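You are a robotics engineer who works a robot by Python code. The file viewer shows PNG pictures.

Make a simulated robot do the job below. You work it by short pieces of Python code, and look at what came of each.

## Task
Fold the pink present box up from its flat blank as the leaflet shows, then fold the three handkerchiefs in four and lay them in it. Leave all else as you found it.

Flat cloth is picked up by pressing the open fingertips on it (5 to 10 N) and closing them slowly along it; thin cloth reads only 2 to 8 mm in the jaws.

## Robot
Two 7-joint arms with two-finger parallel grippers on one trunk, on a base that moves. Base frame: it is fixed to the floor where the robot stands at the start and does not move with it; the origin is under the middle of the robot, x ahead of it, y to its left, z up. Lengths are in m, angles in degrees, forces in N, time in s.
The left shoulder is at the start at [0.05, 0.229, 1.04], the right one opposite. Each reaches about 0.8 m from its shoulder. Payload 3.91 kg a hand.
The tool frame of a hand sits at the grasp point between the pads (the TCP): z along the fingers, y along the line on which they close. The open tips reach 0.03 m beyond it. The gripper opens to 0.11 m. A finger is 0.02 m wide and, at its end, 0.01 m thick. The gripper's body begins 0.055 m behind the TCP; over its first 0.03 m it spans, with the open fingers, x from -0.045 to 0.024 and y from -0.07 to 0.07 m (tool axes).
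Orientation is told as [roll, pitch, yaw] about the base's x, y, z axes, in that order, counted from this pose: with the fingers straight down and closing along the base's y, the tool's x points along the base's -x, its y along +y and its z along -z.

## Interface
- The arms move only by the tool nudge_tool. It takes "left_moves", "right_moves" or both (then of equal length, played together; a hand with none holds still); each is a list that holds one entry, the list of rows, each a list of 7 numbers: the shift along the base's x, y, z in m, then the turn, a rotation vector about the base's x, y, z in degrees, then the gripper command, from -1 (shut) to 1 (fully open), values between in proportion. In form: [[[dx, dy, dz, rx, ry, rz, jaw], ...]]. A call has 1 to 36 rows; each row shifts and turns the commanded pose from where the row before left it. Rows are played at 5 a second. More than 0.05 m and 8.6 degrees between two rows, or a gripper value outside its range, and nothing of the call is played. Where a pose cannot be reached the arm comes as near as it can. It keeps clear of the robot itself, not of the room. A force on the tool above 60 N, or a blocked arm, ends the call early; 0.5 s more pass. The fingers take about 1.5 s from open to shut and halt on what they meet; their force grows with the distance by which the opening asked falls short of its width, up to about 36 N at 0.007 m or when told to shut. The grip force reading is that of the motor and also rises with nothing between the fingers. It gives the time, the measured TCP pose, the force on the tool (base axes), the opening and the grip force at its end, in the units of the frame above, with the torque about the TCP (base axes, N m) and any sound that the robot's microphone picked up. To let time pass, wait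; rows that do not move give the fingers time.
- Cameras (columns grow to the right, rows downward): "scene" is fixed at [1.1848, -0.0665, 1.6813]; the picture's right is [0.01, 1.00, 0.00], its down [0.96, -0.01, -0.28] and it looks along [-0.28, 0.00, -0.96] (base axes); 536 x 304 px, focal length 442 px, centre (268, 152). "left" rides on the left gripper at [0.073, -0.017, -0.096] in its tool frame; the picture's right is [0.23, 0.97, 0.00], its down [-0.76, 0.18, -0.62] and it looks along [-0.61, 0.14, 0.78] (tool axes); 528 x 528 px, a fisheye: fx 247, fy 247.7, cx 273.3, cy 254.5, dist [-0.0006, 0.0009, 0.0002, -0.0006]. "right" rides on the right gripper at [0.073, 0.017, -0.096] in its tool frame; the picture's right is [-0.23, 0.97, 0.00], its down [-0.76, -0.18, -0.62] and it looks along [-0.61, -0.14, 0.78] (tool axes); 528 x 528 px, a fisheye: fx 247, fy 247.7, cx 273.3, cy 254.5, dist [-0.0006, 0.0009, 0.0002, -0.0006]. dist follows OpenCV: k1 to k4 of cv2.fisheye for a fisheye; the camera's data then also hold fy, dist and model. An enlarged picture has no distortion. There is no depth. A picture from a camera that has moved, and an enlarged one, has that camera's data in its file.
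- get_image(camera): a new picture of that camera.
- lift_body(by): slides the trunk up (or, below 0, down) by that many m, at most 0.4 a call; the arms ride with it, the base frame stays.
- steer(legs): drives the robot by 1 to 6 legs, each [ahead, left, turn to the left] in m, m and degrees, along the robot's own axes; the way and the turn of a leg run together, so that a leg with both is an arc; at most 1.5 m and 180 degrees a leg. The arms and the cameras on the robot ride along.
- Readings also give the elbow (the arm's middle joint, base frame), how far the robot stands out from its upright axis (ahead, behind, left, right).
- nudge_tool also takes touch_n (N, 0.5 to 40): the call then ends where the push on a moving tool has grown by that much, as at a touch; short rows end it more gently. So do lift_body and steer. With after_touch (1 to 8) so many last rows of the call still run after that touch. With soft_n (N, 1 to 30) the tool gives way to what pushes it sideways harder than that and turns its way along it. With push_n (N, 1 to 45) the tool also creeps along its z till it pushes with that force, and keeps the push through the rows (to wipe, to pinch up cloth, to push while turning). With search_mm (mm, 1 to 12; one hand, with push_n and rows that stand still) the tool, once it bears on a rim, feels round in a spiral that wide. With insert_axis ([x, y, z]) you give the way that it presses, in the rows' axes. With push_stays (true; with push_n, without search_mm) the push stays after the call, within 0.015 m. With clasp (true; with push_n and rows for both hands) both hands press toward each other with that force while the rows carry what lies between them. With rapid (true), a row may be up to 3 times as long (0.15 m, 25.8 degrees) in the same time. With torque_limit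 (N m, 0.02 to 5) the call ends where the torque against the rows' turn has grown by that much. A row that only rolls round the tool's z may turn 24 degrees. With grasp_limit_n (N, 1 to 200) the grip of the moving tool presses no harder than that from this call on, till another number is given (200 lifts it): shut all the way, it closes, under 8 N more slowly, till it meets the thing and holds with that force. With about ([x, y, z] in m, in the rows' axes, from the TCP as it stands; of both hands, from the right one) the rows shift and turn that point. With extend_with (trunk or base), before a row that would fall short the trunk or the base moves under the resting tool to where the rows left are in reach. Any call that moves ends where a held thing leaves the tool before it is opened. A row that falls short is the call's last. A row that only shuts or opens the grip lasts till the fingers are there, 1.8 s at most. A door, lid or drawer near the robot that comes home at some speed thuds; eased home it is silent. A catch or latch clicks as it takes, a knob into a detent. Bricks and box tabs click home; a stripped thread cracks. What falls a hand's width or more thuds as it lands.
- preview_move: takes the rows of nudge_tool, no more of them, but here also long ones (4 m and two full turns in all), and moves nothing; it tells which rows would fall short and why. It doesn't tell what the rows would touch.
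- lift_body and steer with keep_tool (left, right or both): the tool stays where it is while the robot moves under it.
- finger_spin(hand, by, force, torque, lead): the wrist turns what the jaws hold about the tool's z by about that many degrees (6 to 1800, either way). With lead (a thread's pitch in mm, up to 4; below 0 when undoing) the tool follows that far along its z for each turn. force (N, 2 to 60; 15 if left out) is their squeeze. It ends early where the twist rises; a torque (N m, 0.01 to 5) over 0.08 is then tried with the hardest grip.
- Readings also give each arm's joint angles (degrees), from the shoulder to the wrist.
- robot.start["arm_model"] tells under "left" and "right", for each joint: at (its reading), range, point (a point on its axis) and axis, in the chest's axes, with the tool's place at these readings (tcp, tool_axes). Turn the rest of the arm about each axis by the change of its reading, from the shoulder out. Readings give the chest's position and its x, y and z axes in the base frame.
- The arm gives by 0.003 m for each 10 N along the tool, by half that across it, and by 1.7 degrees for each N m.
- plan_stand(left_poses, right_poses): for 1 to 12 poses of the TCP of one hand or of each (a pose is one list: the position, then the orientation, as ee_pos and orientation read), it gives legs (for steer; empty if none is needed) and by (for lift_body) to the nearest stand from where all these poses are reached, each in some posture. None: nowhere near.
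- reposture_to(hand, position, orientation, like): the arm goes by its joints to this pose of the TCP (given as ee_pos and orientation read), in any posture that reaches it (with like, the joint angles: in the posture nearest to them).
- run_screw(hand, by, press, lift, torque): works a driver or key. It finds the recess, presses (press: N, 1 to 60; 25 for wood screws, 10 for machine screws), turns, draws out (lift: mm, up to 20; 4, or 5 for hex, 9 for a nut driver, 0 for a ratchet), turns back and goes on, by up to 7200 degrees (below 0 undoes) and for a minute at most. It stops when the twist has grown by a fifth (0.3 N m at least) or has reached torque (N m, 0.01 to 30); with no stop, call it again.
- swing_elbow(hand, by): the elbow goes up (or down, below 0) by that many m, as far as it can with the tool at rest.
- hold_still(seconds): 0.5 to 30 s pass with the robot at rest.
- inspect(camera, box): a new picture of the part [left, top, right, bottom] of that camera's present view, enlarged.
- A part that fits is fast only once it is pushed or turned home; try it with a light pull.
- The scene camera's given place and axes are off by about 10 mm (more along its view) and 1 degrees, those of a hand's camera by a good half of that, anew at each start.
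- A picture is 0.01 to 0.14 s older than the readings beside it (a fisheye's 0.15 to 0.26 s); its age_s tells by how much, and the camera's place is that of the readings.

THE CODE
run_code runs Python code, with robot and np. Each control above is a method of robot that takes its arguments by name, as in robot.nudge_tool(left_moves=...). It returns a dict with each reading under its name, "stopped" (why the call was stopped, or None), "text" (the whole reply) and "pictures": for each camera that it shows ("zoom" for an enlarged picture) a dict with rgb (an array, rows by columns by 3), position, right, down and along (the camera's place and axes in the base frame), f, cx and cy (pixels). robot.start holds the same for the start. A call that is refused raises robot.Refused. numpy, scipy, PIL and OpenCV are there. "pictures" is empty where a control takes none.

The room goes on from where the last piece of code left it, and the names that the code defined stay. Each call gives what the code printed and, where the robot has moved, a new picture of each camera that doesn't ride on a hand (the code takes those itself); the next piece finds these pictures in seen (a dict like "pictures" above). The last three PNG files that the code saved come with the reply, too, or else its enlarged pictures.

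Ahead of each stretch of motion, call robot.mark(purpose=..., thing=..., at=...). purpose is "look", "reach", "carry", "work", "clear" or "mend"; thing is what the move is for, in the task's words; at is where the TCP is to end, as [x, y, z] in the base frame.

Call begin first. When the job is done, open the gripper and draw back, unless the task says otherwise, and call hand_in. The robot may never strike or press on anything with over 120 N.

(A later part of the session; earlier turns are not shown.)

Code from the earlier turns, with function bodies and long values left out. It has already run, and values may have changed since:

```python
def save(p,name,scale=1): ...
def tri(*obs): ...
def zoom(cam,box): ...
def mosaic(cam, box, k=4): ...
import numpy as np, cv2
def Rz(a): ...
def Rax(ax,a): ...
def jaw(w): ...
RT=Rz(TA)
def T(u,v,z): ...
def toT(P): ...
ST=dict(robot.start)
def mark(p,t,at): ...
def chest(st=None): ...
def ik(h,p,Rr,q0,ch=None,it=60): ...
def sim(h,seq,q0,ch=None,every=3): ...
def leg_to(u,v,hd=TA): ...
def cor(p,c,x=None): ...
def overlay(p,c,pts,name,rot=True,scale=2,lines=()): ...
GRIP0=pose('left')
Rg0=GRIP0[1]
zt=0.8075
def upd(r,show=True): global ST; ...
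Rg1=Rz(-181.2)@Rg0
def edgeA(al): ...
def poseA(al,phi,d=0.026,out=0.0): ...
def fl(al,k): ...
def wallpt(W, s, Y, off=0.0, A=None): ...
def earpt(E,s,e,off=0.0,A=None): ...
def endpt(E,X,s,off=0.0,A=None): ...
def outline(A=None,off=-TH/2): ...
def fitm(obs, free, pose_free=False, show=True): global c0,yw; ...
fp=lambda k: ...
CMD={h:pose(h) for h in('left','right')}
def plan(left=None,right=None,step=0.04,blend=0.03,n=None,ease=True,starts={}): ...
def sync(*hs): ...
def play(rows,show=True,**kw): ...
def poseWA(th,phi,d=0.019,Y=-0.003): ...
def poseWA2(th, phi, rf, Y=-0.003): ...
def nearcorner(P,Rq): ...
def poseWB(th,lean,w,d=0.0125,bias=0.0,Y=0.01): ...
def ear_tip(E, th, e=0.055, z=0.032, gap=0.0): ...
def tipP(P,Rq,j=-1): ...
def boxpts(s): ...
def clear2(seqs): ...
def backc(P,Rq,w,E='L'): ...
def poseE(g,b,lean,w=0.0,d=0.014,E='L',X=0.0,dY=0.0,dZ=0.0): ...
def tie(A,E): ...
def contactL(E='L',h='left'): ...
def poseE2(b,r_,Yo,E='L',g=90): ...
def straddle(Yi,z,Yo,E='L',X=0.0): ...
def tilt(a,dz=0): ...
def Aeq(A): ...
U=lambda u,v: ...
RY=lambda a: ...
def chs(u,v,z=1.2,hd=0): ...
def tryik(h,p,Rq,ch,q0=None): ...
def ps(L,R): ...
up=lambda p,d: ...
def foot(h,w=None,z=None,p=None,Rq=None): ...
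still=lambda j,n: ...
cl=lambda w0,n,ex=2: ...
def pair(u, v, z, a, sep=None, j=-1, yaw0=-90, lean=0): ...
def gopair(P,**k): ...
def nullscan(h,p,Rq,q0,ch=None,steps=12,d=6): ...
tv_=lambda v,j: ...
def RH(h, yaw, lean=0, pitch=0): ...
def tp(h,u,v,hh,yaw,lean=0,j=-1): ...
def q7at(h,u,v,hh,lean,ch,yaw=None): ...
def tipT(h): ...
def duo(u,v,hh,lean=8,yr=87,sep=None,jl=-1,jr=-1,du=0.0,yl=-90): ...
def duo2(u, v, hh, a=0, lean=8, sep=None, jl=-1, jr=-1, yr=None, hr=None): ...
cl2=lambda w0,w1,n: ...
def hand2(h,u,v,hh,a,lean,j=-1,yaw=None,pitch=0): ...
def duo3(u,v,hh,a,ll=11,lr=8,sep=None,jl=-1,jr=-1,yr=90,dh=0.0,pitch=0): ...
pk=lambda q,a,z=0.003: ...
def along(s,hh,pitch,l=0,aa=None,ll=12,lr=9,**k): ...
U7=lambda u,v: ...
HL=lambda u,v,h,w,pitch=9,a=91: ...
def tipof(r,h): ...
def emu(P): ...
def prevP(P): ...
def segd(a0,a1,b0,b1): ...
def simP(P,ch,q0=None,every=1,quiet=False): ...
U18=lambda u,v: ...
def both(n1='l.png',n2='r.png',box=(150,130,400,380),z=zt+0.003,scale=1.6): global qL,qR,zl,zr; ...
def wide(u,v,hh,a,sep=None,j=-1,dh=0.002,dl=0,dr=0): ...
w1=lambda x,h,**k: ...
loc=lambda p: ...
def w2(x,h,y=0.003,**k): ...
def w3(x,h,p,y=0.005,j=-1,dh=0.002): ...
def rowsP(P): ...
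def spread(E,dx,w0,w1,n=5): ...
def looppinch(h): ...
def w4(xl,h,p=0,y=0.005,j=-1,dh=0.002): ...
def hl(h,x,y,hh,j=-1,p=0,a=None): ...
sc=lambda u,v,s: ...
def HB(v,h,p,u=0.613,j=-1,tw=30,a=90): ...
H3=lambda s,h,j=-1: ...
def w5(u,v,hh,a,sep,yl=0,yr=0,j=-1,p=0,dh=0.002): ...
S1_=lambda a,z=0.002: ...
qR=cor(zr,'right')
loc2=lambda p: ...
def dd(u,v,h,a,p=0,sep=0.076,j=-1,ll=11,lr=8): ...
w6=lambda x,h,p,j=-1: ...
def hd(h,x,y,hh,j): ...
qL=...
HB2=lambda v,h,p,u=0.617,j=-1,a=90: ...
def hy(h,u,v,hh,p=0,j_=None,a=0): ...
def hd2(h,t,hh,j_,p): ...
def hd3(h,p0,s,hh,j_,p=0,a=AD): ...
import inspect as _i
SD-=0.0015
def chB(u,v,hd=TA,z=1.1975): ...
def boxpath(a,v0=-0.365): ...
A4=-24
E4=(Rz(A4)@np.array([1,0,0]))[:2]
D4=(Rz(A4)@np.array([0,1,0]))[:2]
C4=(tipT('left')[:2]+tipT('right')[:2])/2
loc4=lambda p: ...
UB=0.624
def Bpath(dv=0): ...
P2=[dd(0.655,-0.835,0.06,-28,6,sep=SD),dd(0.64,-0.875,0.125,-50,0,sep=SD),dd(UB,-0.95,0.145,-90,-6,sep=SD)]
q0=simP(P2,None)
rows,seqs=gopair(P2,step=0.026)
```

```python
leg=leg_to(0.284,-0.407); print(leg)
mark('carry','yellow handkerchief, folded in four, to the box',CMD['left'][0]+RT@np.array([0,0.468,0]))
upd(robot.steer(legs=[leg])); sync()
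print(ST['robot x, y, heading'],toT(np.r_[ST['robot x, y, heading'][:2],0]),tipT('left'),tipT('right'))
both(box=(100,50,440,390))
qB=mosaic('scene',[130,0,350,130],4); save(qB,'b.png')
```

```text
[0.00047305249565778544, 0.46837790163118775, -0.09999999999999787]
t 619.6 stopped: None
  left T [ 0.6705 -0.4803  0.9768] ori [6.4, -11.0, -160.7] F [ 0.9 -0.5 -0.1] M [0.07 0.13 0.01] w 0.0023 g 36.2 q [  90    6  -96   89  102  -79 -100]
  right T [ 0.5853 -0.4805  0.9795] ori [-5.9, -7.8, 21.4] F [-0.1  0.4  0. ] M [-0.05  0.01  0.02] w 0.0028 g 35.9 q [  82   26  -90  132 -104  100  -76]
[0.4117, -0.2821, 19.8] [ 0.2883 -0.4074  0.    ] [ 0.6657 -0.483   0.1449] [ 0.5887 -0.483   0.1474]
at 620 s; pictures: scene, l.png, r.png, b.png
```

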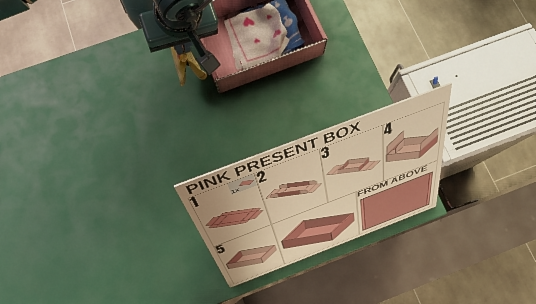

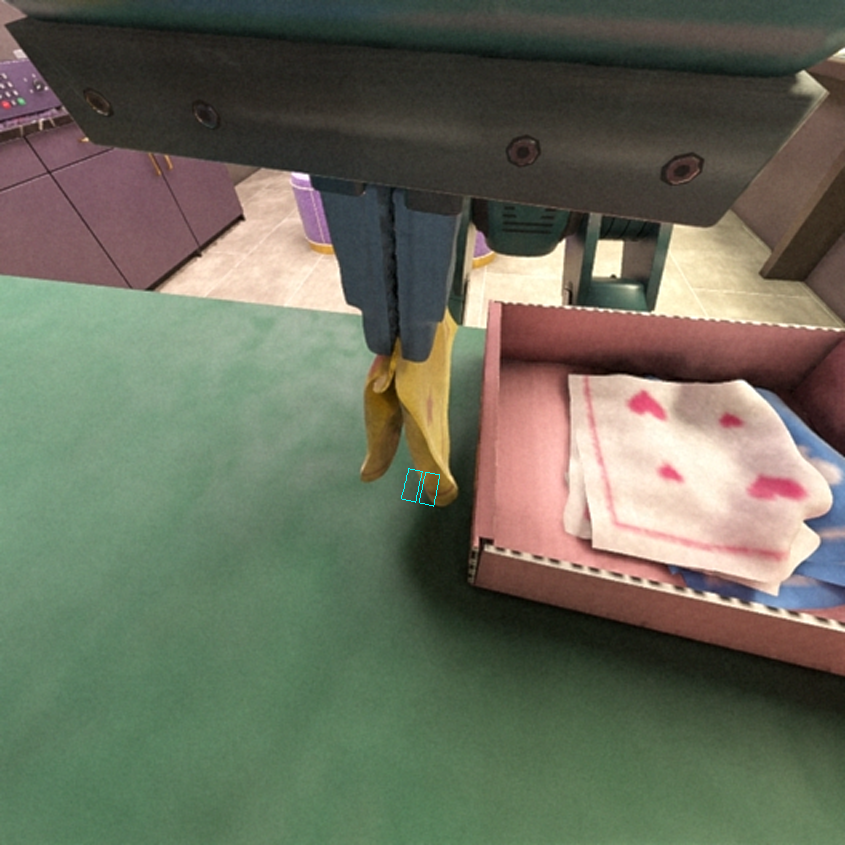

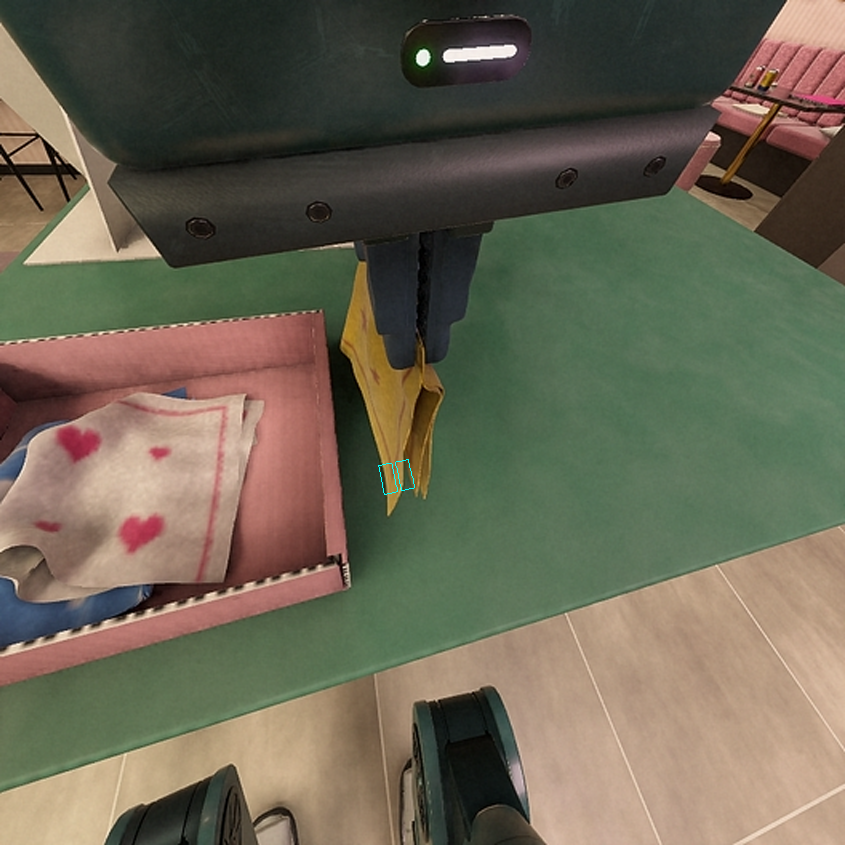

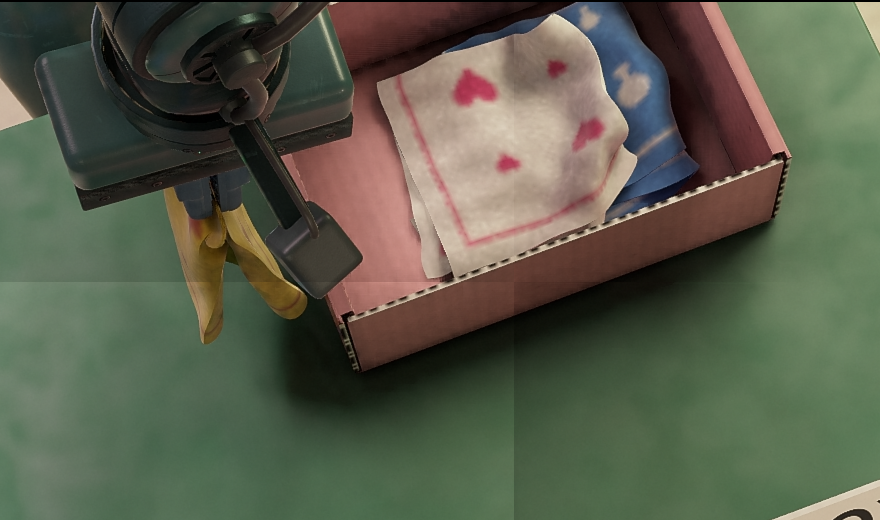

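```python
def t2(a,b):
    r=tri([(qL,*U(*a)),(qR,*U(*b))]) if True else None
    return r
for nm,a in (('near corner',(495,302)),('far corner',(485,542))): print('L',nm,pk(qL,U(*a),0.067))
for nm,a in (('far corner',(321,312)),('near corner',(338,560))): print('R',nm,pk(qR,U(*a),0.067))
```

```text
L near corner [ 0.5489 -0.4463]
L far corner [ 0.7076 -0.4427]
R far corner [ 0.6954 -0.4427]
R near corner [ 0.535  -0.4417]
at 620 s; pictures: none, as the robot has not moved
```

```python
for nm,a,b in (('near corner',(495,302),(338,560)),('far corner',(485,542),(321,312)),('white spine near',(745,381),(15,548)),('white near free corner',(569,375),(222,582)),('white far free corner',(593,547),(246,395)),('heart big',(648,403),(142,530)),('heart far',(779,487),(79,441))):
    X,e=tri((qL,*U(*a)),(qR,*U(*b))); print(nm,(toT(X)-[0,0,zt]).round(4),e.round(4))
print('spine far',pk(qL,U(830,500),0.045),pk(qL,U(815,540),0.04),pk(qL,U(777,594),0.025))
print('yellow corners',pk(qR,U(389,514),0.05),pk(qL,U(445,503),0.05))
```

```text
near corner [ 0.537  -0.4437  0.057 ] [0.0024 0.0024]
far corner [ 0.7049 -0.4424  0.0577] [0.0001 0.0001]
white spine near [ 0.5776 -0.2881  0.0447] [0.0009 0.0009]
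white near free corner [ 0.5523 -0.377  -0.0008] [0.0033 0.0033]
white far free corner [ 0.6768 -0.3774 -0.0013] [0.0019 0.0019]
heart big [ 0.5831 -0.3331  0.0166] [0.0015 0.0015]
heart far [ 0.6383 -0.2886  0.0317] [0.0009 0.0009]
spine far [ 0.6482 -0.2799] [ 0.6667 -0.2924] [ 0.6879 -0.3091]
yellow corners [ 0.5531 -0.4694] [ 0.6897 -0.4627]
at 620 s; pictures: none, as the robot has not moved
```

```python
UB=0.626
PB=[dd(UB,v,h,-90,p,sep=SD) for v,h,p in [(-0.476,0.118,-15),(-0.445,0.098,-21),(-0.40,0.088,-21),(-0.355,0.078,-18),(-0.318,0.066,-14),(-0.302,0.05,-11)]]
r=prevP(PB)
rows,seqs=gopair(PB,step=0.016); print(len(rows['left']),clear2(seqs).min())
if 'every row is in reach' in r['text']:
    mark('carry','yellow handkerchief into the box',PB[-1][0][0])
    r=play(rows)
    both(box=(120,70,420,370),z=zt+0.035)
    qB=mosaic('scene',[170,0,350,110],5); save(qB,'b.png')
```

```text
every row is in reach
18 0.0145939083281538
t 624.6 stopped: None
  left T [ 0.6697 -0.2973  0.8814] ori [11.2, -10.8, -161.9] F [ 1.  -0.9 -0.2] M [ 0.09  0.14 -0.02] w 0.0023 g 35.6 q [  80   39 -102  106   92  -69 -117]
  right T [ 0.5838 -0.2972  0.8845] ori [-11.1, -8.1, 21.6] F [-0.1  0.5 -0.1] M [-0.05 -0.    0.  ] w 0.0028 g 36.0 q [  79  -14 -105   91 -106   91  -73]
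  cmd-meas mm {'left': [-0.4, 0.0, 0.2], 'right': [0.1, -0.1, 0.3]}
at 625 s; pictures: scene, l.png, r.png, b.png
```

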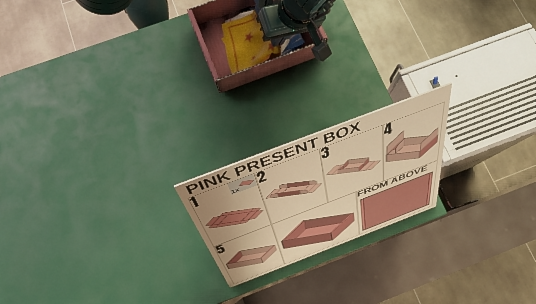

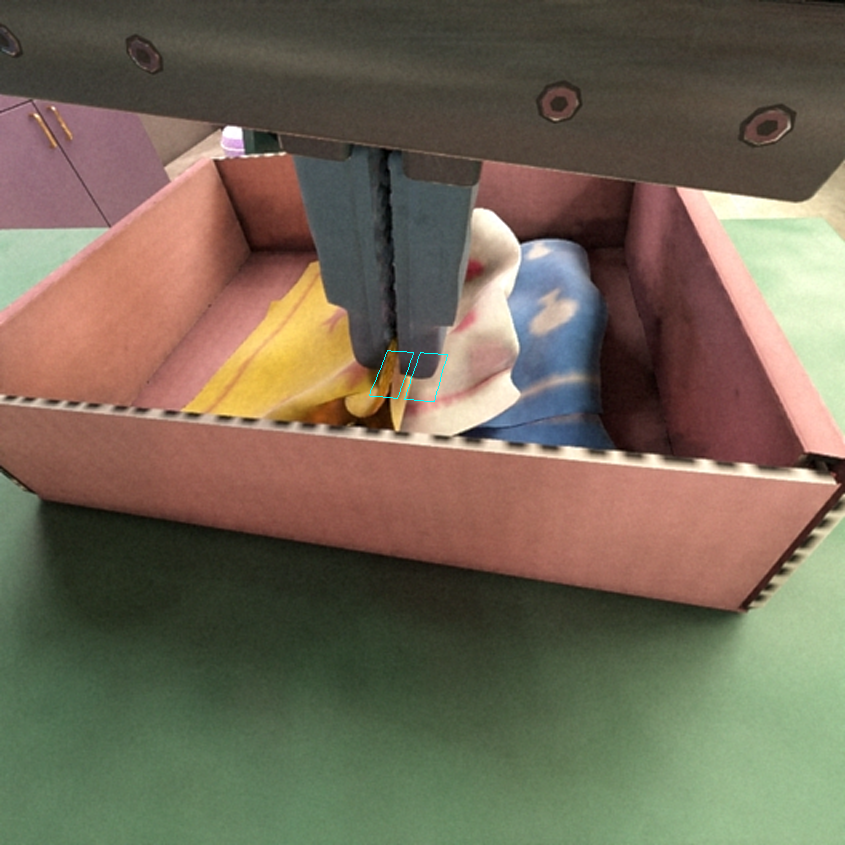

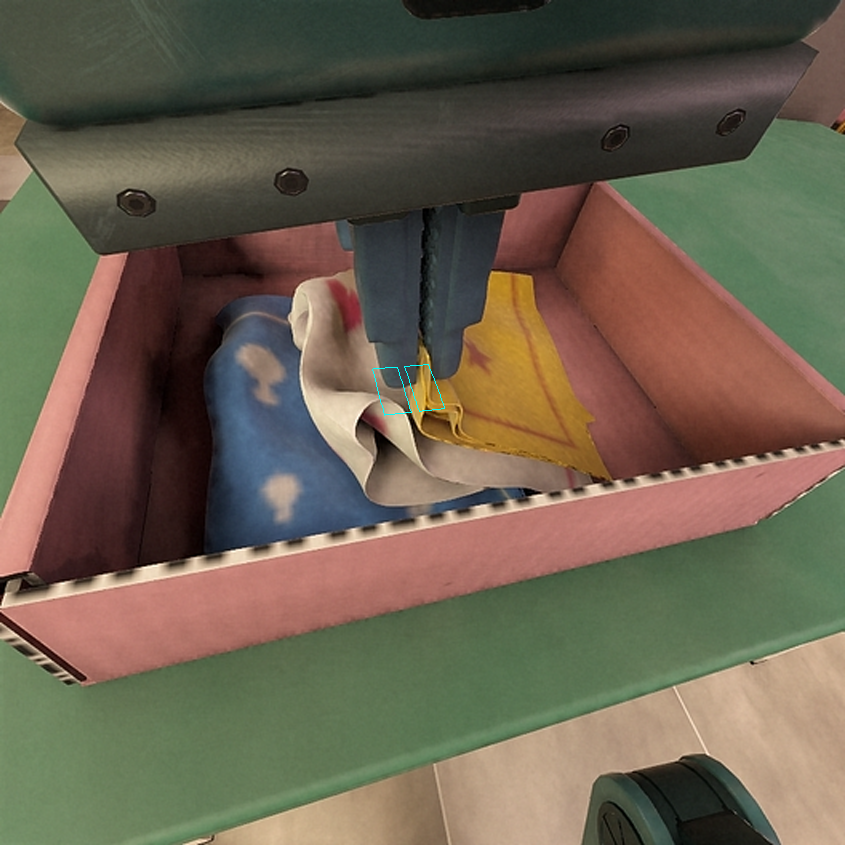

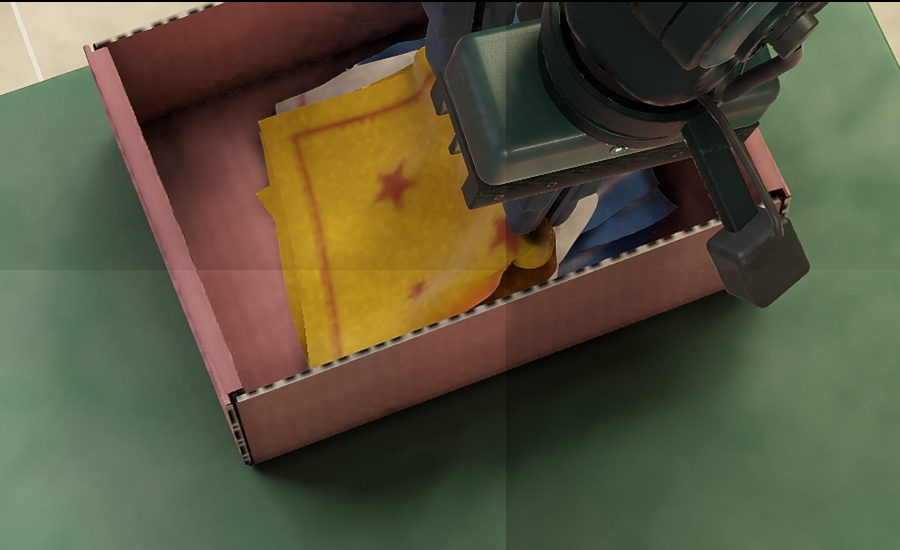

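```python
PA=[dd(UB,-0.294,0.040,-90,-17,sep=SD)]
PR=[dd(UB,-0.294,0.040,-90,-17,sep=SD,j=jaw(0.011)),dd(UB,-0.291,0.042,-90,-17,sep=SD,j=jaw(0.018)),dd(UB,-0.287,0.047,-90,-17,sep=SD,j=jaw(0.026)),dd(UB,-0.283,0.056,-90,-16,sep=SD,j=jaw(0.032)),
    dd(UB,-0.281,0.07,-90,-14,sep=SD,j=jaw(0.034)),dd(UB,-0.283,0.088,-90,-11,sep=SD+0.002,j=jaw(0.034)),dd(UB,-0.29,0.104,-90,-8,sep=SD+0.004,j=jaw(0.034)),dd(UB,-0.298,0.112,-90,-6,sep=SD+0.006,j=jaw(0.034))]
r=prevP(PA+PR)
if 'every row is in reach' in r['text']:
    rows,seqs=gopair(PA,n=4); r=play(rows,False)
    print(ST['left_wrist_force'],ST['right_wrist_force'])
    mark('clear','yellow handkerchief, laid in the box',PR[-1][0][0])
    r=play(rowsP(PR))
    both(box=(120,50,420,350),z=zt+0.04)
    qB=mosaic('scene',[170,0,350,110],5); save(qB,'b.png')
```

```text
every row is in reach
[1.2, -0.5, 0.0] [-0.3, 0.5, -0.2]
t 628.3 stopped: None
  left T [ 0.6722 -0.2951  0.944 ] ori [6.2, -11.0, -160.7] F [ 0.9 -0.5 -0.2] M [ 0.06  0.14 -0.02] w 0.0347 g 0.0 q [  87   39 -100  108   97  -78 -112]
  right T [ 0.5802 -0.2953  0.9474] ori [-6.0, -8.1, 21.1] F [-0.2  0.5 -0.2] M [-0.07 -0.04 -0.03] w 0.0347 g 0.1 q [  84  -10  -97   99 -102   93  -71]
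  cmd-meas mm {'left': [0.2, -0.3, -0.1], 'right': [0.7, -0.1, -0.3]}
at 628 s; pictures: scene, l.png, r.png, b.png
```

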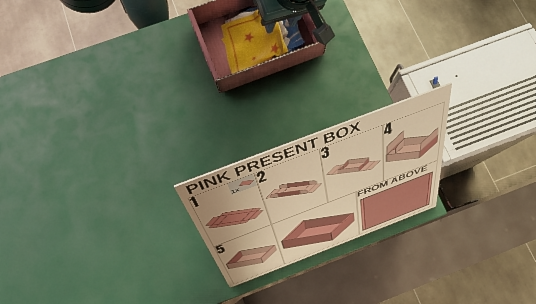

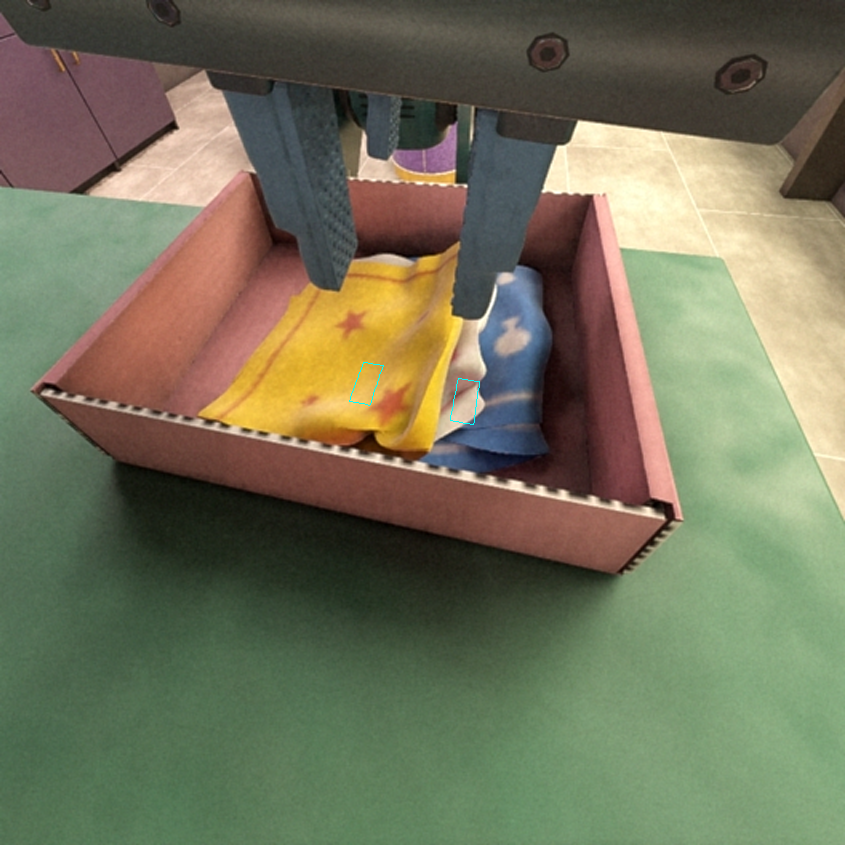

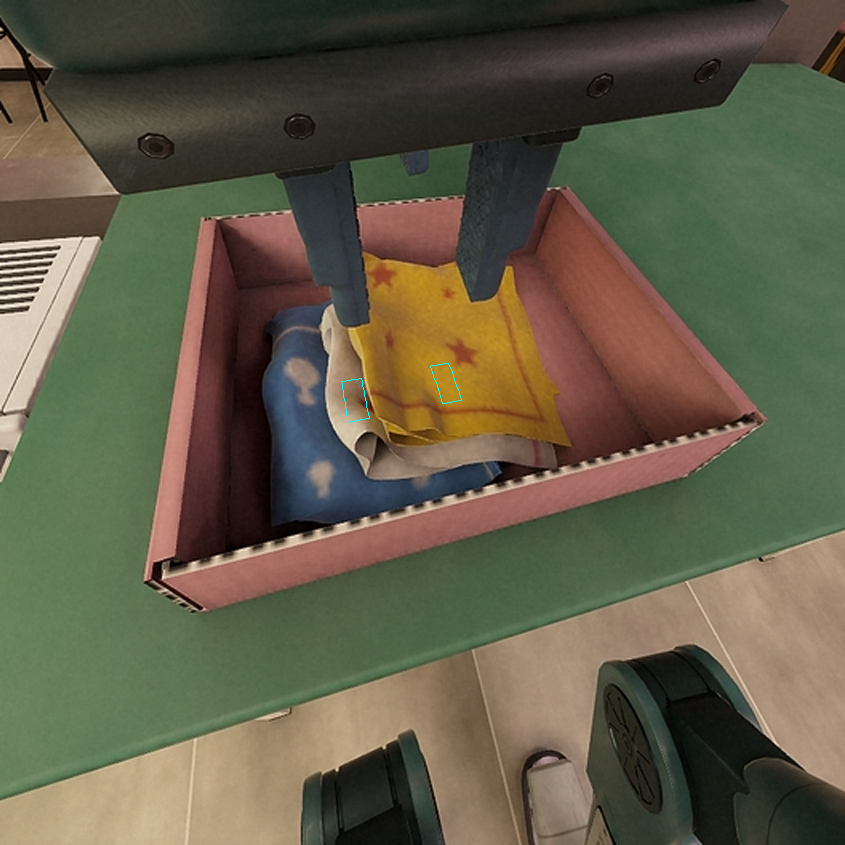

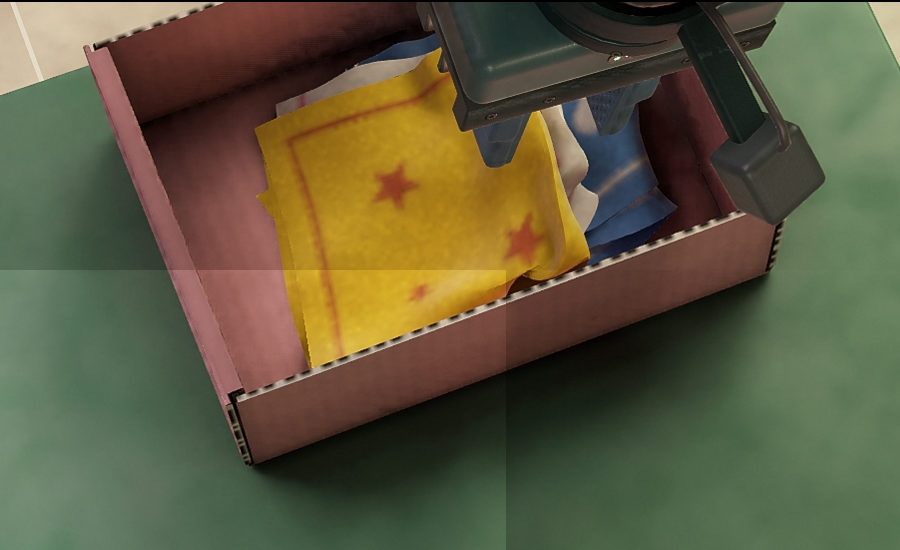

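```python
zl=zoom('left',(200,140,350,290)); zr=zoom('right',(200,140,350,290)); qL=cor(zl,'left'); qR=cor(zr,'right')
ln=[(T(0.55,-0.29,zt+h),T(0.70,-0.29,zt+h)) for h in (0.067,)]
overlay(zl,'left',[],'l.png',scale=1.6); overlay(zr,'right',[],'r.png',scale=1.6)
```

```text
at 628 s; pictures: l.png, r.png
```

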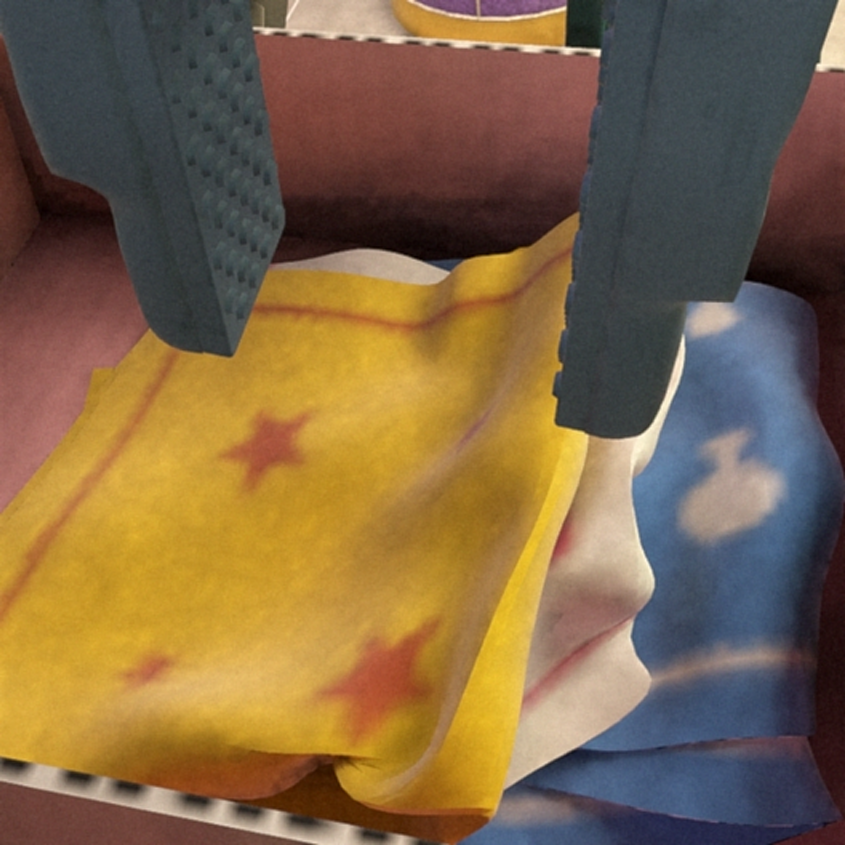

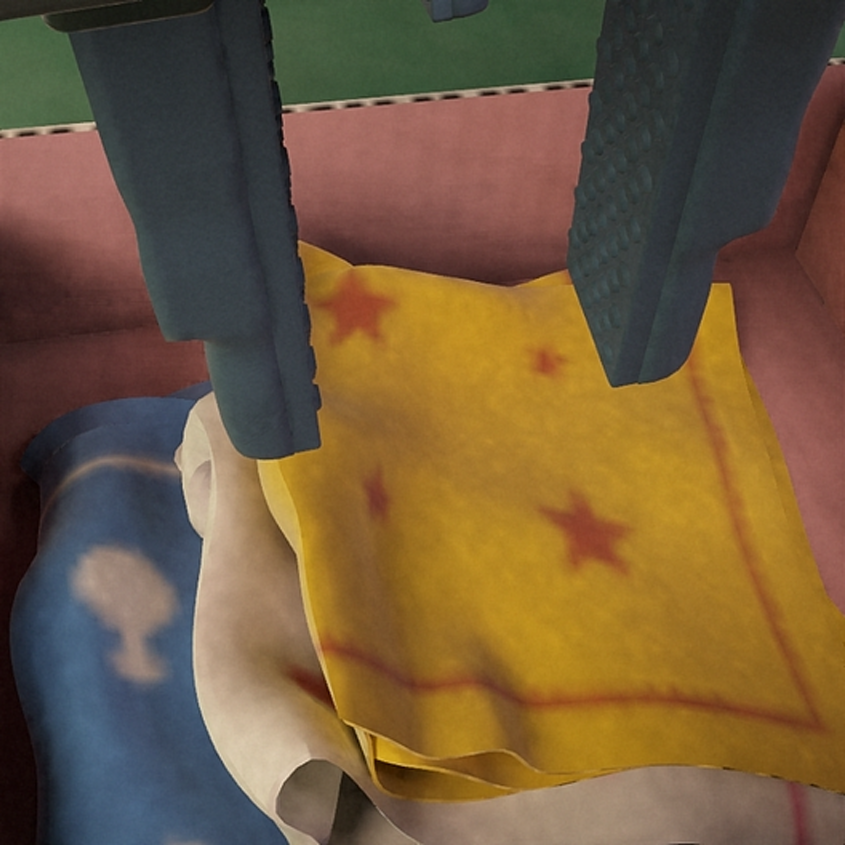

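```python
for nm,a,b in (('big star',(268,449),(586,533)),('star far',(382,678),(356,312)),('small star',(148,670),(546,361)),('spine star',(476,430),(377,497)),('line at spine',(574,246),(322,642)),('spine near end',(580,213),(340,720))):
    X,e=tri((qL,*U(*a)),(qR,*U(*b))); print(nm,(toT(X)-[0,0,zt]).round(4),e.round(4))
zl=zoom('left',(120,50,420,350)); zr=zoom('right',(120,50,420,350)); qL=cor(zl,'left'); qR=cor(zr,'right')
for nm,a,b in (('near right',(245,172),(762,418)),('far right',(35,389),(563,188)),('near left',(604,195),(150,580)),('far left',(678,516),(203,218))):
    X,e=tri((qL,*U(*a)),(qR,*U(*b))); print(nm,(toT(X)-[0,0,zt]).round(4),e.round(4))
```

```text
big star [ 0.6159 -0.3468  0.0095] [0.0027 0.0027]
star far [ 0.6681 -0.3073  0.0268] [0.0022 0.0022]
small star [ 0.6644 -0.3537  0.0056] [0.0027 0.0027]
spine star [ 0.6189 -0.302   0.0297] [0.0023 0.0023]
line at spine [ 0.5839 -0.2871  0.0461] [0.0041 0.0041]
spine near end [ 0.5719 -0.2877  0.0442] [0.004 0.004]
near right [ 0.5331 -0.451   0.0547] [0.0008 0.0008]
far right [ 0.7068 -0.4478  0.0554] [0.0035 0.0035]
near left [ 0.5294 -0.2078  0.0565] [0.0029 0.0029]
far left [ 0.7018 -0.2052  0.0576] [0.0014 0.0014]
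at 628 s; pictures: 1867_zoom.png, 1868_zoom.png
```

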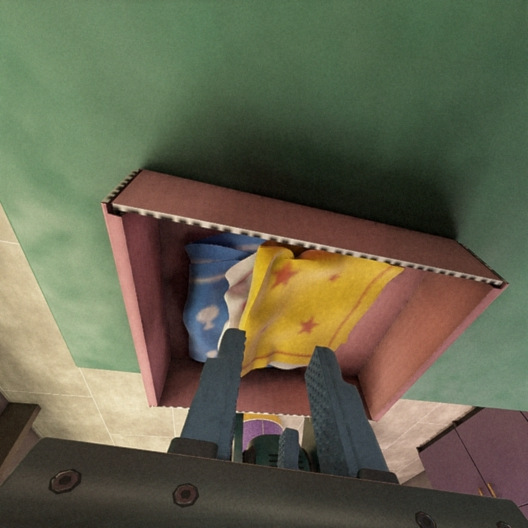

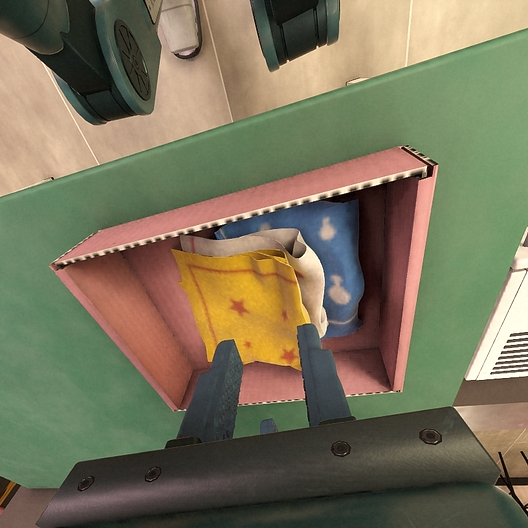

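```python
print(toT(GRIP0[0]),np.round(Rg0,3),np.round(Rg1,3))
G1=T(0.9393,-0.3453,1.0484)
up=np.array([0,0,0.05])
pre=(G1-0.075*Rg1[:,2],Rg1,jaw(0.045))
LW=[(T(0.70,-0.27,1.06),RT@Rz(-45)@RT.T@Rax(RT@np.array([0,1,0]),0)@Rg1,jaw(0.04)),(T(0.82,-0.31,1.135),Rg1,jaw(0.045)),pre]
rows,seqs=plan(left=LW,step=0.035); print(len(rows['left']))
ql=sim('left',seqs['left'],ST['left_joint angles'],None,every=3)
def standpath(j=-1):
    return [(G1+up,Rg1,j),(T(0.87,-0.16,1.10),Rz(45)@Rg1,j),(T(0.76,-0.04,1.10),Rz(90)@Rg1,j),(T(0.70,-0.22,1.10),Rz(135)@Rg1,j),(GRIP0[0]+up,Rg0,j),(GRIP0[0],Rg0,j)]
rows2,seqs2=plan(left=standpath(),step=0.035,starts={'left':(G1,Rg1,-1)}); print(len(rows2['left']))
for z in (1.1975,1.26):
    print('chest',z); ch=(np.r_[chest()[0][:2],z],chest()[1])
    q1,e=ik('left',G1,Rg1,ql,ch,200); sim('left',seqs2['left'],q1,ch,every=3)
```

```text
[ 0.6834 -0.4586  1.0474] [[ 0.37  -0.808 -0.459]
 [-0.929 -0.321 -0.183]
 [ 0.     0.494 -0.869]] [[-0.35   0.814  0.463]
 [ 0.937  0.305  0.173]
 [ 0.     0.494 -0.869]]
22
0 [  87.   38. -100.  108.   97.  -78. -112.] err 0.0000 elb [ 0.59 -0.    1.18] wr [ 0.71 -0.28  1.13]
3 [  89.   44.  -97.  113.   95.  -74. -103.] err 0.0000 elb [0.57 0.02 1.19] wr [ 0.7  -0.25  1.15]
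6 [ 92.  51. -95. 120.  91. -69. -87.] err 0.0000 elb [0.55 0.05 1.2 ] wr [ 0.67 -0.23  1.19]
9 [ 95.  57. -92. 126.  85. -66. -70.] err 0.0000 elb [0.53 0.07 1.21] wr [ 0.65 -0.21  1.21]
12 [ 98.  54. -90. 125.  79. -69. -51.] err 0.0000 elb [0.54 0.06 1.23] wr [ 0.65 -0.22  1.24]
15 [102.  43. -90. 115.  77. -76. -34.] err 0.0000 elb [0.57 0.02 1.25] wr [ 0.68 -0.26  1.27]
18 [105.  32. -90. 102.  76. -84. -21.] err 0.0000 elb [ 0.6  -0.03  1.27] wr [ 0.72 -0.31  1.3 ]
21 [101.  20. -92.  79.  74. -79. -29.] err 0.0000 elb [ 0.63 -0.09  1.26] wr [ 0.8  -0.34  1.28]
22 [101.  18. -92.  76.  74. -78. -30.] err 0.0000 elb [ 0.63 -0.1   1.26] wr [ 0.81 -0.35  1.28]
35
chest 1.1975
0 [ 94.  14. -95.  65.  71. -71. -34.] err 0.0000 elb [ 0.64 -0.12  1.22] wr [ 0.85 -0.35  1.21]
3 [ 99.  16. -93.  67.  74. -77. -32.] err 0.0000 elb [ 0.64 -0.11  1.24] wr [ 0.84 -0.34  1.26]
6 [101.  26. -95.  78.  71. -84. -14.] err 0.0000 elb [ 0.62 -0.06  1.25] wr [ 0.82 -0.29  1.26]
9 [103.  34. -96.  85.  71. -92.  -0.] err 0.0000 elb [ 0.6  -0.02  1.25] wr [ 0.81 -0.24  1.27]
12 [ 104.   41.  -97.   91.   72. -100.   14.] err 0.0000 elb [0.58 0.01 1.25] wr [ 0.79 -0.21  1.27]
15 [ 105.   48.  -99.   95.   75. -107.   29.] err 0.0000 elb [0.55 0.04 1.25] wr [ 0.77 -0.17  1.27]
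18 [ 108.   52. -102.   98.   81. -113.   45.] err 0.0000 elb [0.54 0.05 1.26] wr [ 0.76 -0.15  1.27]
21 [ 111.   42. -106.   97.   96. -115.   72.] err 0.0000 elb [0.57 0.01 1.28] wr [ 0.77 -0.21  1.27]
24 [ 110.   34. -105.   94.  110. -115.   99.] err 0.0000 elb [ 0.59 -0.03  1.28] wr [ 0.77 -0.27  1.27]
27 [ 104.   24.  -97.   87.  119. -114.  124.] err 0.0000 elb [ 0.62 -0.08  1.26] wr [ 0.77 -0.33  1.26]
30 [  97.   12.  -88.   78.  121. -112.  148.] err 0.0000 elb [ 0.64 -0.13  1.24] wr [ 0.78 -0.4   1.26]
33 [  93.    3.  -85.   70.  120. -106.  165.] err 0.0000 elb [ 0.65 -0.19  1.22] wr [ 0.78 -0.46  1.25]
35 [  89.    3.  -86.   71.  116. -103.  164.] err 0.0000 elb [ 0.65 -0.19  1.19] wr [ 0.78 -0.46  1.21]
chest 1.26
0 [ 89.  14. -97.  65.  67. -65. -32.] err 0.0000 elb [ 0.64 -0.13  1.25] wr [ 0.85 -0.35  1.21]
3 [ 94.  17. -96.  69.  69. -71. -29.] err 0.0000 elb [ 0.64 -0.11  1.28] wr [ 0.84 -0.34  1.26]
6 [ 95.  26. -98.  80.  67. -79. -11.] err 0.0000 elb [ 0.62 -0.06  1.28] wr [ 0.82 -0.29  1.26]
9 [ 97.  35. -99.  86.  66. -87.   3.] err 0.0000 elb [ 0.6  -0.02  1.29] wr [ 0.81 -0.24  1.27]
12 [ 97.  42. -99.  92.  67. -95.  18.] err 0.0000 elb [0.58 0.01 1.29] wr [ 0.79 -0.21  1.27]
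15 [  98.   49.  -99.   97.   70. -102.   32.] err 0.0000 elb [0.56 0.04 1.29] wr [ 0.77 -0.17  1.27]
18 [  98.   53. -100.   99.   75. -108.   48.] err 0.0000 elb [0.54 0.05 1.29] wr [ 0.76 -0.15  1.27]
21 [  98.   43. -100.   98.   88. -113.   75.] err 0.0000 elb [0.58 0.02 1.29] wr [ 0.77 -0.21  1.27]
24 [  97.   35.  -99.   96.  101. -114.  101.] err 0.0000 elb [ 0.6  -0.02  1.29] wr [ 0.77 -0.27  1.27]
27 [  93.   24.  -93.   89.  109. -113.  125.] err 0.0000 elb [ 0.63 -0.07  1.27] wr [ 0.77 -0.33  1.26]
30 [  88.   13.  -86.   80.  112. -110.  147.] err 0.0000 elb [ 0.64 -0.13  1.25] wr [ 0.78 -0.4   1.26]
33 [  84.    3.  -84.   71.  111. -104.  164.] err 0.0000 elb [ 0.65 -0.19  1.23] wr [ 0.78 -0.46  1.25]
35 [  81.    3.  -85.   70.  108. -101.  162.] err 0.0000 elb [ 0.64 -0.19  1.21] wr [ 0.78 -0.46  1.21]
at 628 s; pictures: none, as the robot has not moved
```

```python
HR=lambda u,v,h,j:hand2('right',u,v,h,-90,0,j)
LW=[(T(0.71,-0.27,1.05),Rz(-50)@Rg1,jaw(0.04)),(T(0.81,-0.31,1.13),Rz(-8)@Rg1,jaw(0.045)),pre]
RWp=[hand2('right',0.585,-0.39,0.118,-90,4,jaw(0.035)),HR(0.619,-0.442,0.095,jaw(0.035))]
rows,seqs=plan(left=LW,right=RWp,step=0.045); print(len(rows['left']),clear2(seqs).round(3))
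print([ (toT(s[0]+0.03*s[1][:,2])).round(3).tolist() for s in seqs['left'][-7:]])
r=robot.preview_move(left_moves=[rows['left']],right_moves=[rows['right']]); print(r['text'][:400])
```

```text
17 [0.021 0.021 0.027 0.027 0.035 0.043 0.046 0.054 0.065 0.081 0.089 0.096 0.107 0.103 0.105 0.12  0.137 0.146]
[[0.777, -0.298, 1.067], [0.795, -0.303, 1.08], [0.812, -0.308, 1.094], [0.836, -0.316, 1.102], [0.875, -0.33, 1.095], [0.904, -0.341, 1.09], [0.917, -0.345, 1.088]]
every row is in reach
at 628 s; pictures: scene
```

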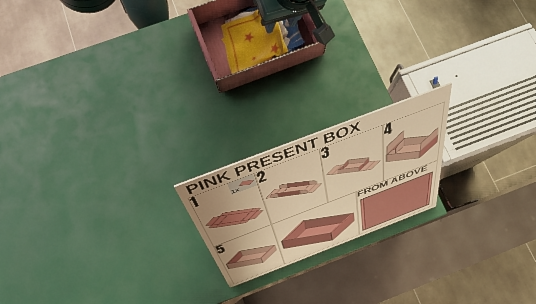

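```python
mark('reach','pink present box: right end wall (to slide it off the stand\'s place)',RWp[-1][0])
r=play(rows)
zr=zoom('right',(150,90,400,340)); qR=cor(zr,'right'); overlay(zr,'right',[],'r.png',scale=1.6,lines=foot('right',z=zt+0.064))
zl=zoom('left',(120,70,420,370)); qL=cor(zl,'left'); overlay(zl,'left',[],'l.png',scale=1.6)
```

```text
t 632.2 stopped: None
  left T [ 0.9027 -0.3451  1.1136] ori [29.7, 0.0, -69.3] F [-0.2 -0.2 -0.8] M [ 0.02 -0.06  0.04] w 0.0437 g 0.1 q [101  18 -92  76  74 -78 -30]
  right T [ 0.6185 -0.4421  0.928 ] ori [0.1, -0.1, 20.3] F [0.1 0.7 0.1] M [-0.09  0.01  0.  ] w 0.0347 g 0.0 q [  81   23  -97  117 -102   84  -85]
  cmd-meas mm {'left': [-0.5, -0.3, 0.0], 'right': [0.5, 0.1, -0.5]}
at 632 s; pictures: scene, r.png, l.png
```

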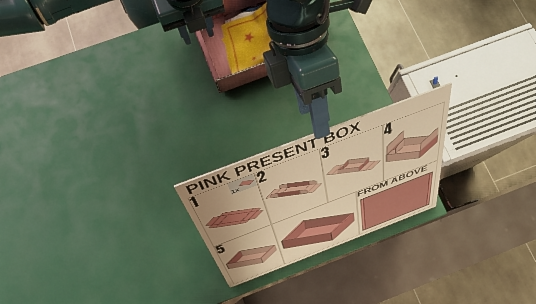

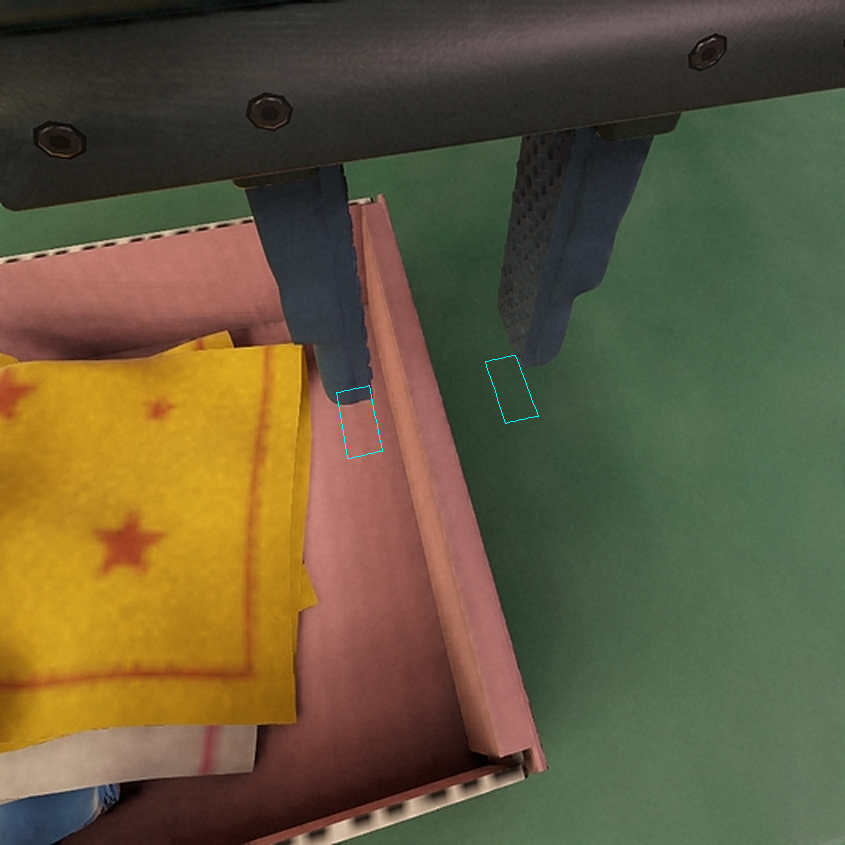

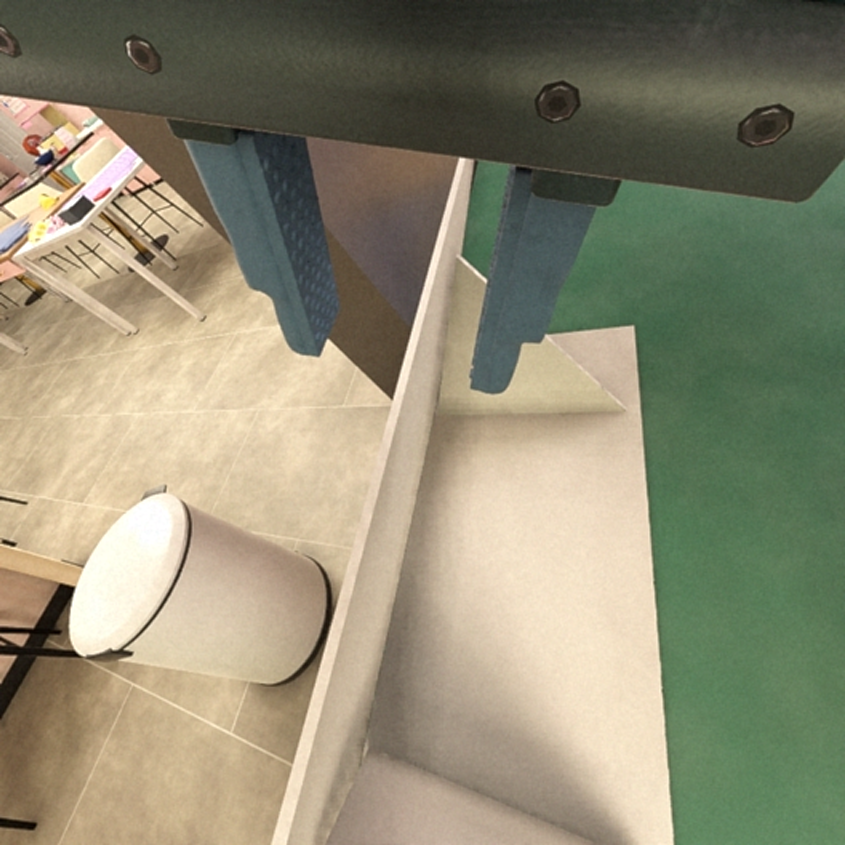

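```python
for nm,a,z in (('top near corner',(296,722),0.012),('lower near corner',(317,602),0.008),('top far corner',(303,345),0.008),('lower far corner',(228,332),0.01),('white near',(254,771),0.008),('wall in',(413,400),0.064),('wall out',(442,400),0.064)):
    print(nm,pk(qR,U(*a),z))
z2=zoom('right',(250,90,470,310)); overlay(z2,'right',[],'r.png',scale=1.6)
```

```text
top near corner [ 0.5586 -0.3884]
lower near corner [ 0.5879 -0.3974]
top far corner [ 0.6822 -0.4036]
lower far corner [ 0.6939 -0.3749]
white near [ 0.5507 -0.3756]
wall in [ 0.6211 -0.4362]
wall out [ 0.6192 -0.4442]
at 632 s; pictures: r.png
```

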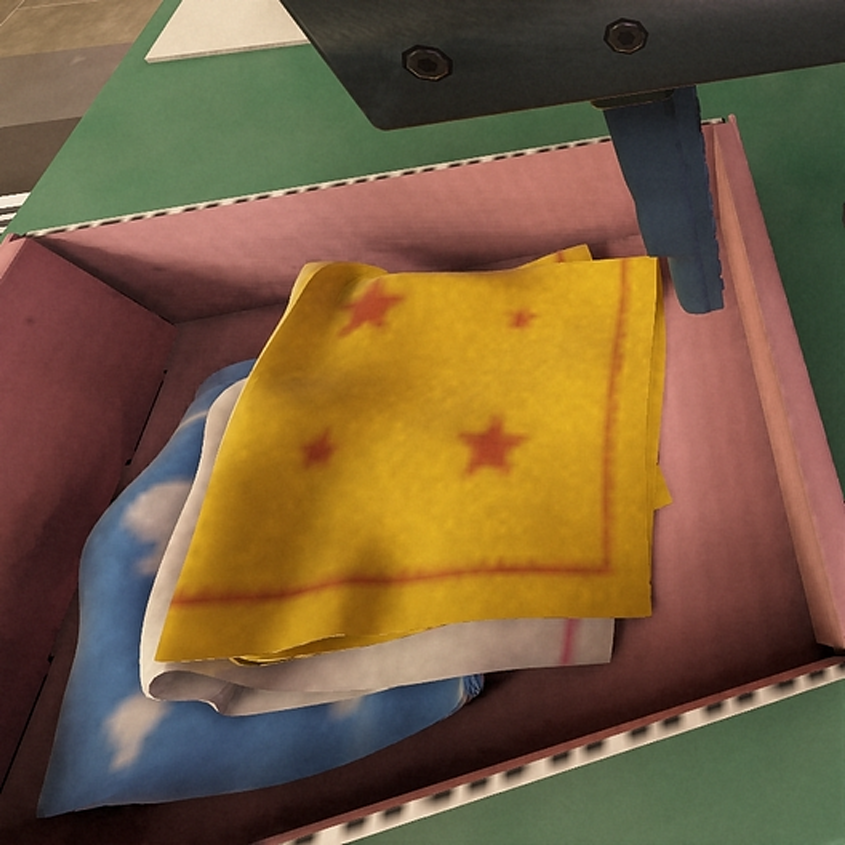

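```python
W0=HR(0.619,-0.440,0.040,jaw(0.026))
mark('reach','pink present box: right end wall',W0[0])
rows,_=plan(right=[HR(0.619,-0.440,0.07,jaw(0.032)),W0],n=5)
rows['right']+=[[0,0,0,0,0,0,-1.0]]
r=play(rows,grasp_limit_n=12)
zr=zoom('right',(150,110,400,360)); qR=cor(zr,'right'); overlay(zr,'right',[],'r.png',scale=1.6)
```

```text
t 635.1 stopped: None
  left T [ 0.9024 -0.3451  1.1138] ori [29.8, 0.0, -69.4] F [-0.2 -0.2 -0.6] M [ 0.01 -0.05  0.03] w 0.0437 g 0.0 q [101  18 -92  76  74 -78 -30]
  right T [ 0.6185 -0.4398  0.8728] ori [0.1, 0.0, 20.2] F [0.3 0.2 0. ] M [-0.    0.02  0.02] w 0.009 g 12.2 q [  76   22 -102  113 -109   80  -86]
  cmd-meas mm {'left': [-0.2, -0.3, -0.2], 'right': [0.5, -0.2, -0.3]}
at 635 s; pictures: scene, r.png
```

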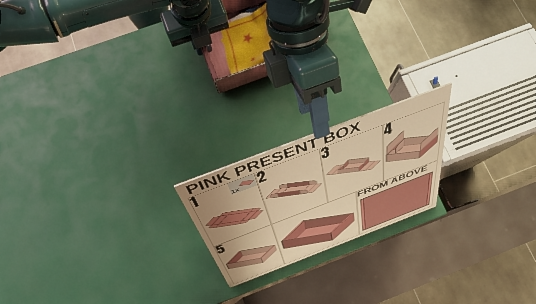

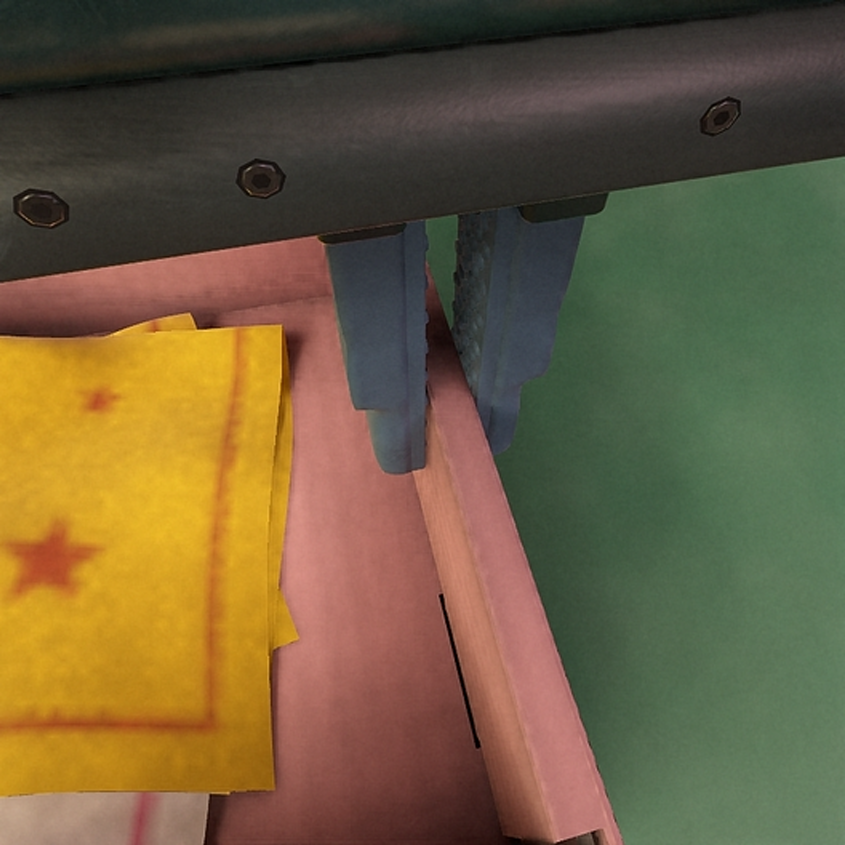

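```python
W1=HR(0.655,-0.965,0.0405,-1)
rows,seqs=plan(right=[W1],step=0.03); print(len(rows['right']))
r=robot.preview_move(right_moves=[rows['right']]); print(r['text'][:300])
if 'every row is in reach' in r['text']:
    mark('carry','pink present box, to the free right half of the table',W1[0])
    r=play(rows)
    zr=zoom('right',(200,70,500,370)); qR=cor(zr,'right'); overlay(zr,'right',[],'r.png',scale=1.6)
```

```text
20
right hand would fall short: row 19, 20 (row 19: joint 7 at its end (1 is at the shoulder); short by 0.023 m and 0.0 degrees; another posture of the arm reaches the last pose; with extend_with the robot looks for a place from which the rows are in reach)
at 635 s; pictures: scene
```

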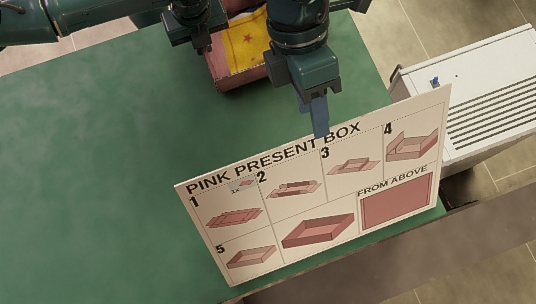

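```python
W1=HR(0.705,-0.95,0.0405,-1)
rows,seqs=plan(right=[W1],step=0.03); print(len(rows['right']))
r=robot.preview_move(right_moves=[rows['right']]); print(r['text'][:300])
if 'every row is in reach' in r['text']:
    mark('carry','pink present box, to the free right half of the table',W1[0])
    r=play(rows)
    zr=zoom('right',(200,70,500,370)); qR=cor(zr,'right'); overlay(zr,'right',[],'r.png',scale=1.6)
```

```text
20
right hand would fall short: row 19, 20 (row 19: joint 7 at its end (1 is at the shoulder); short by 0.019 m and 0.0 degrees; another posture of the arm reaches the last pose; with extend_with the robot looks for a place from which the rows are in reach)
at 635 s; pictures: scene
```

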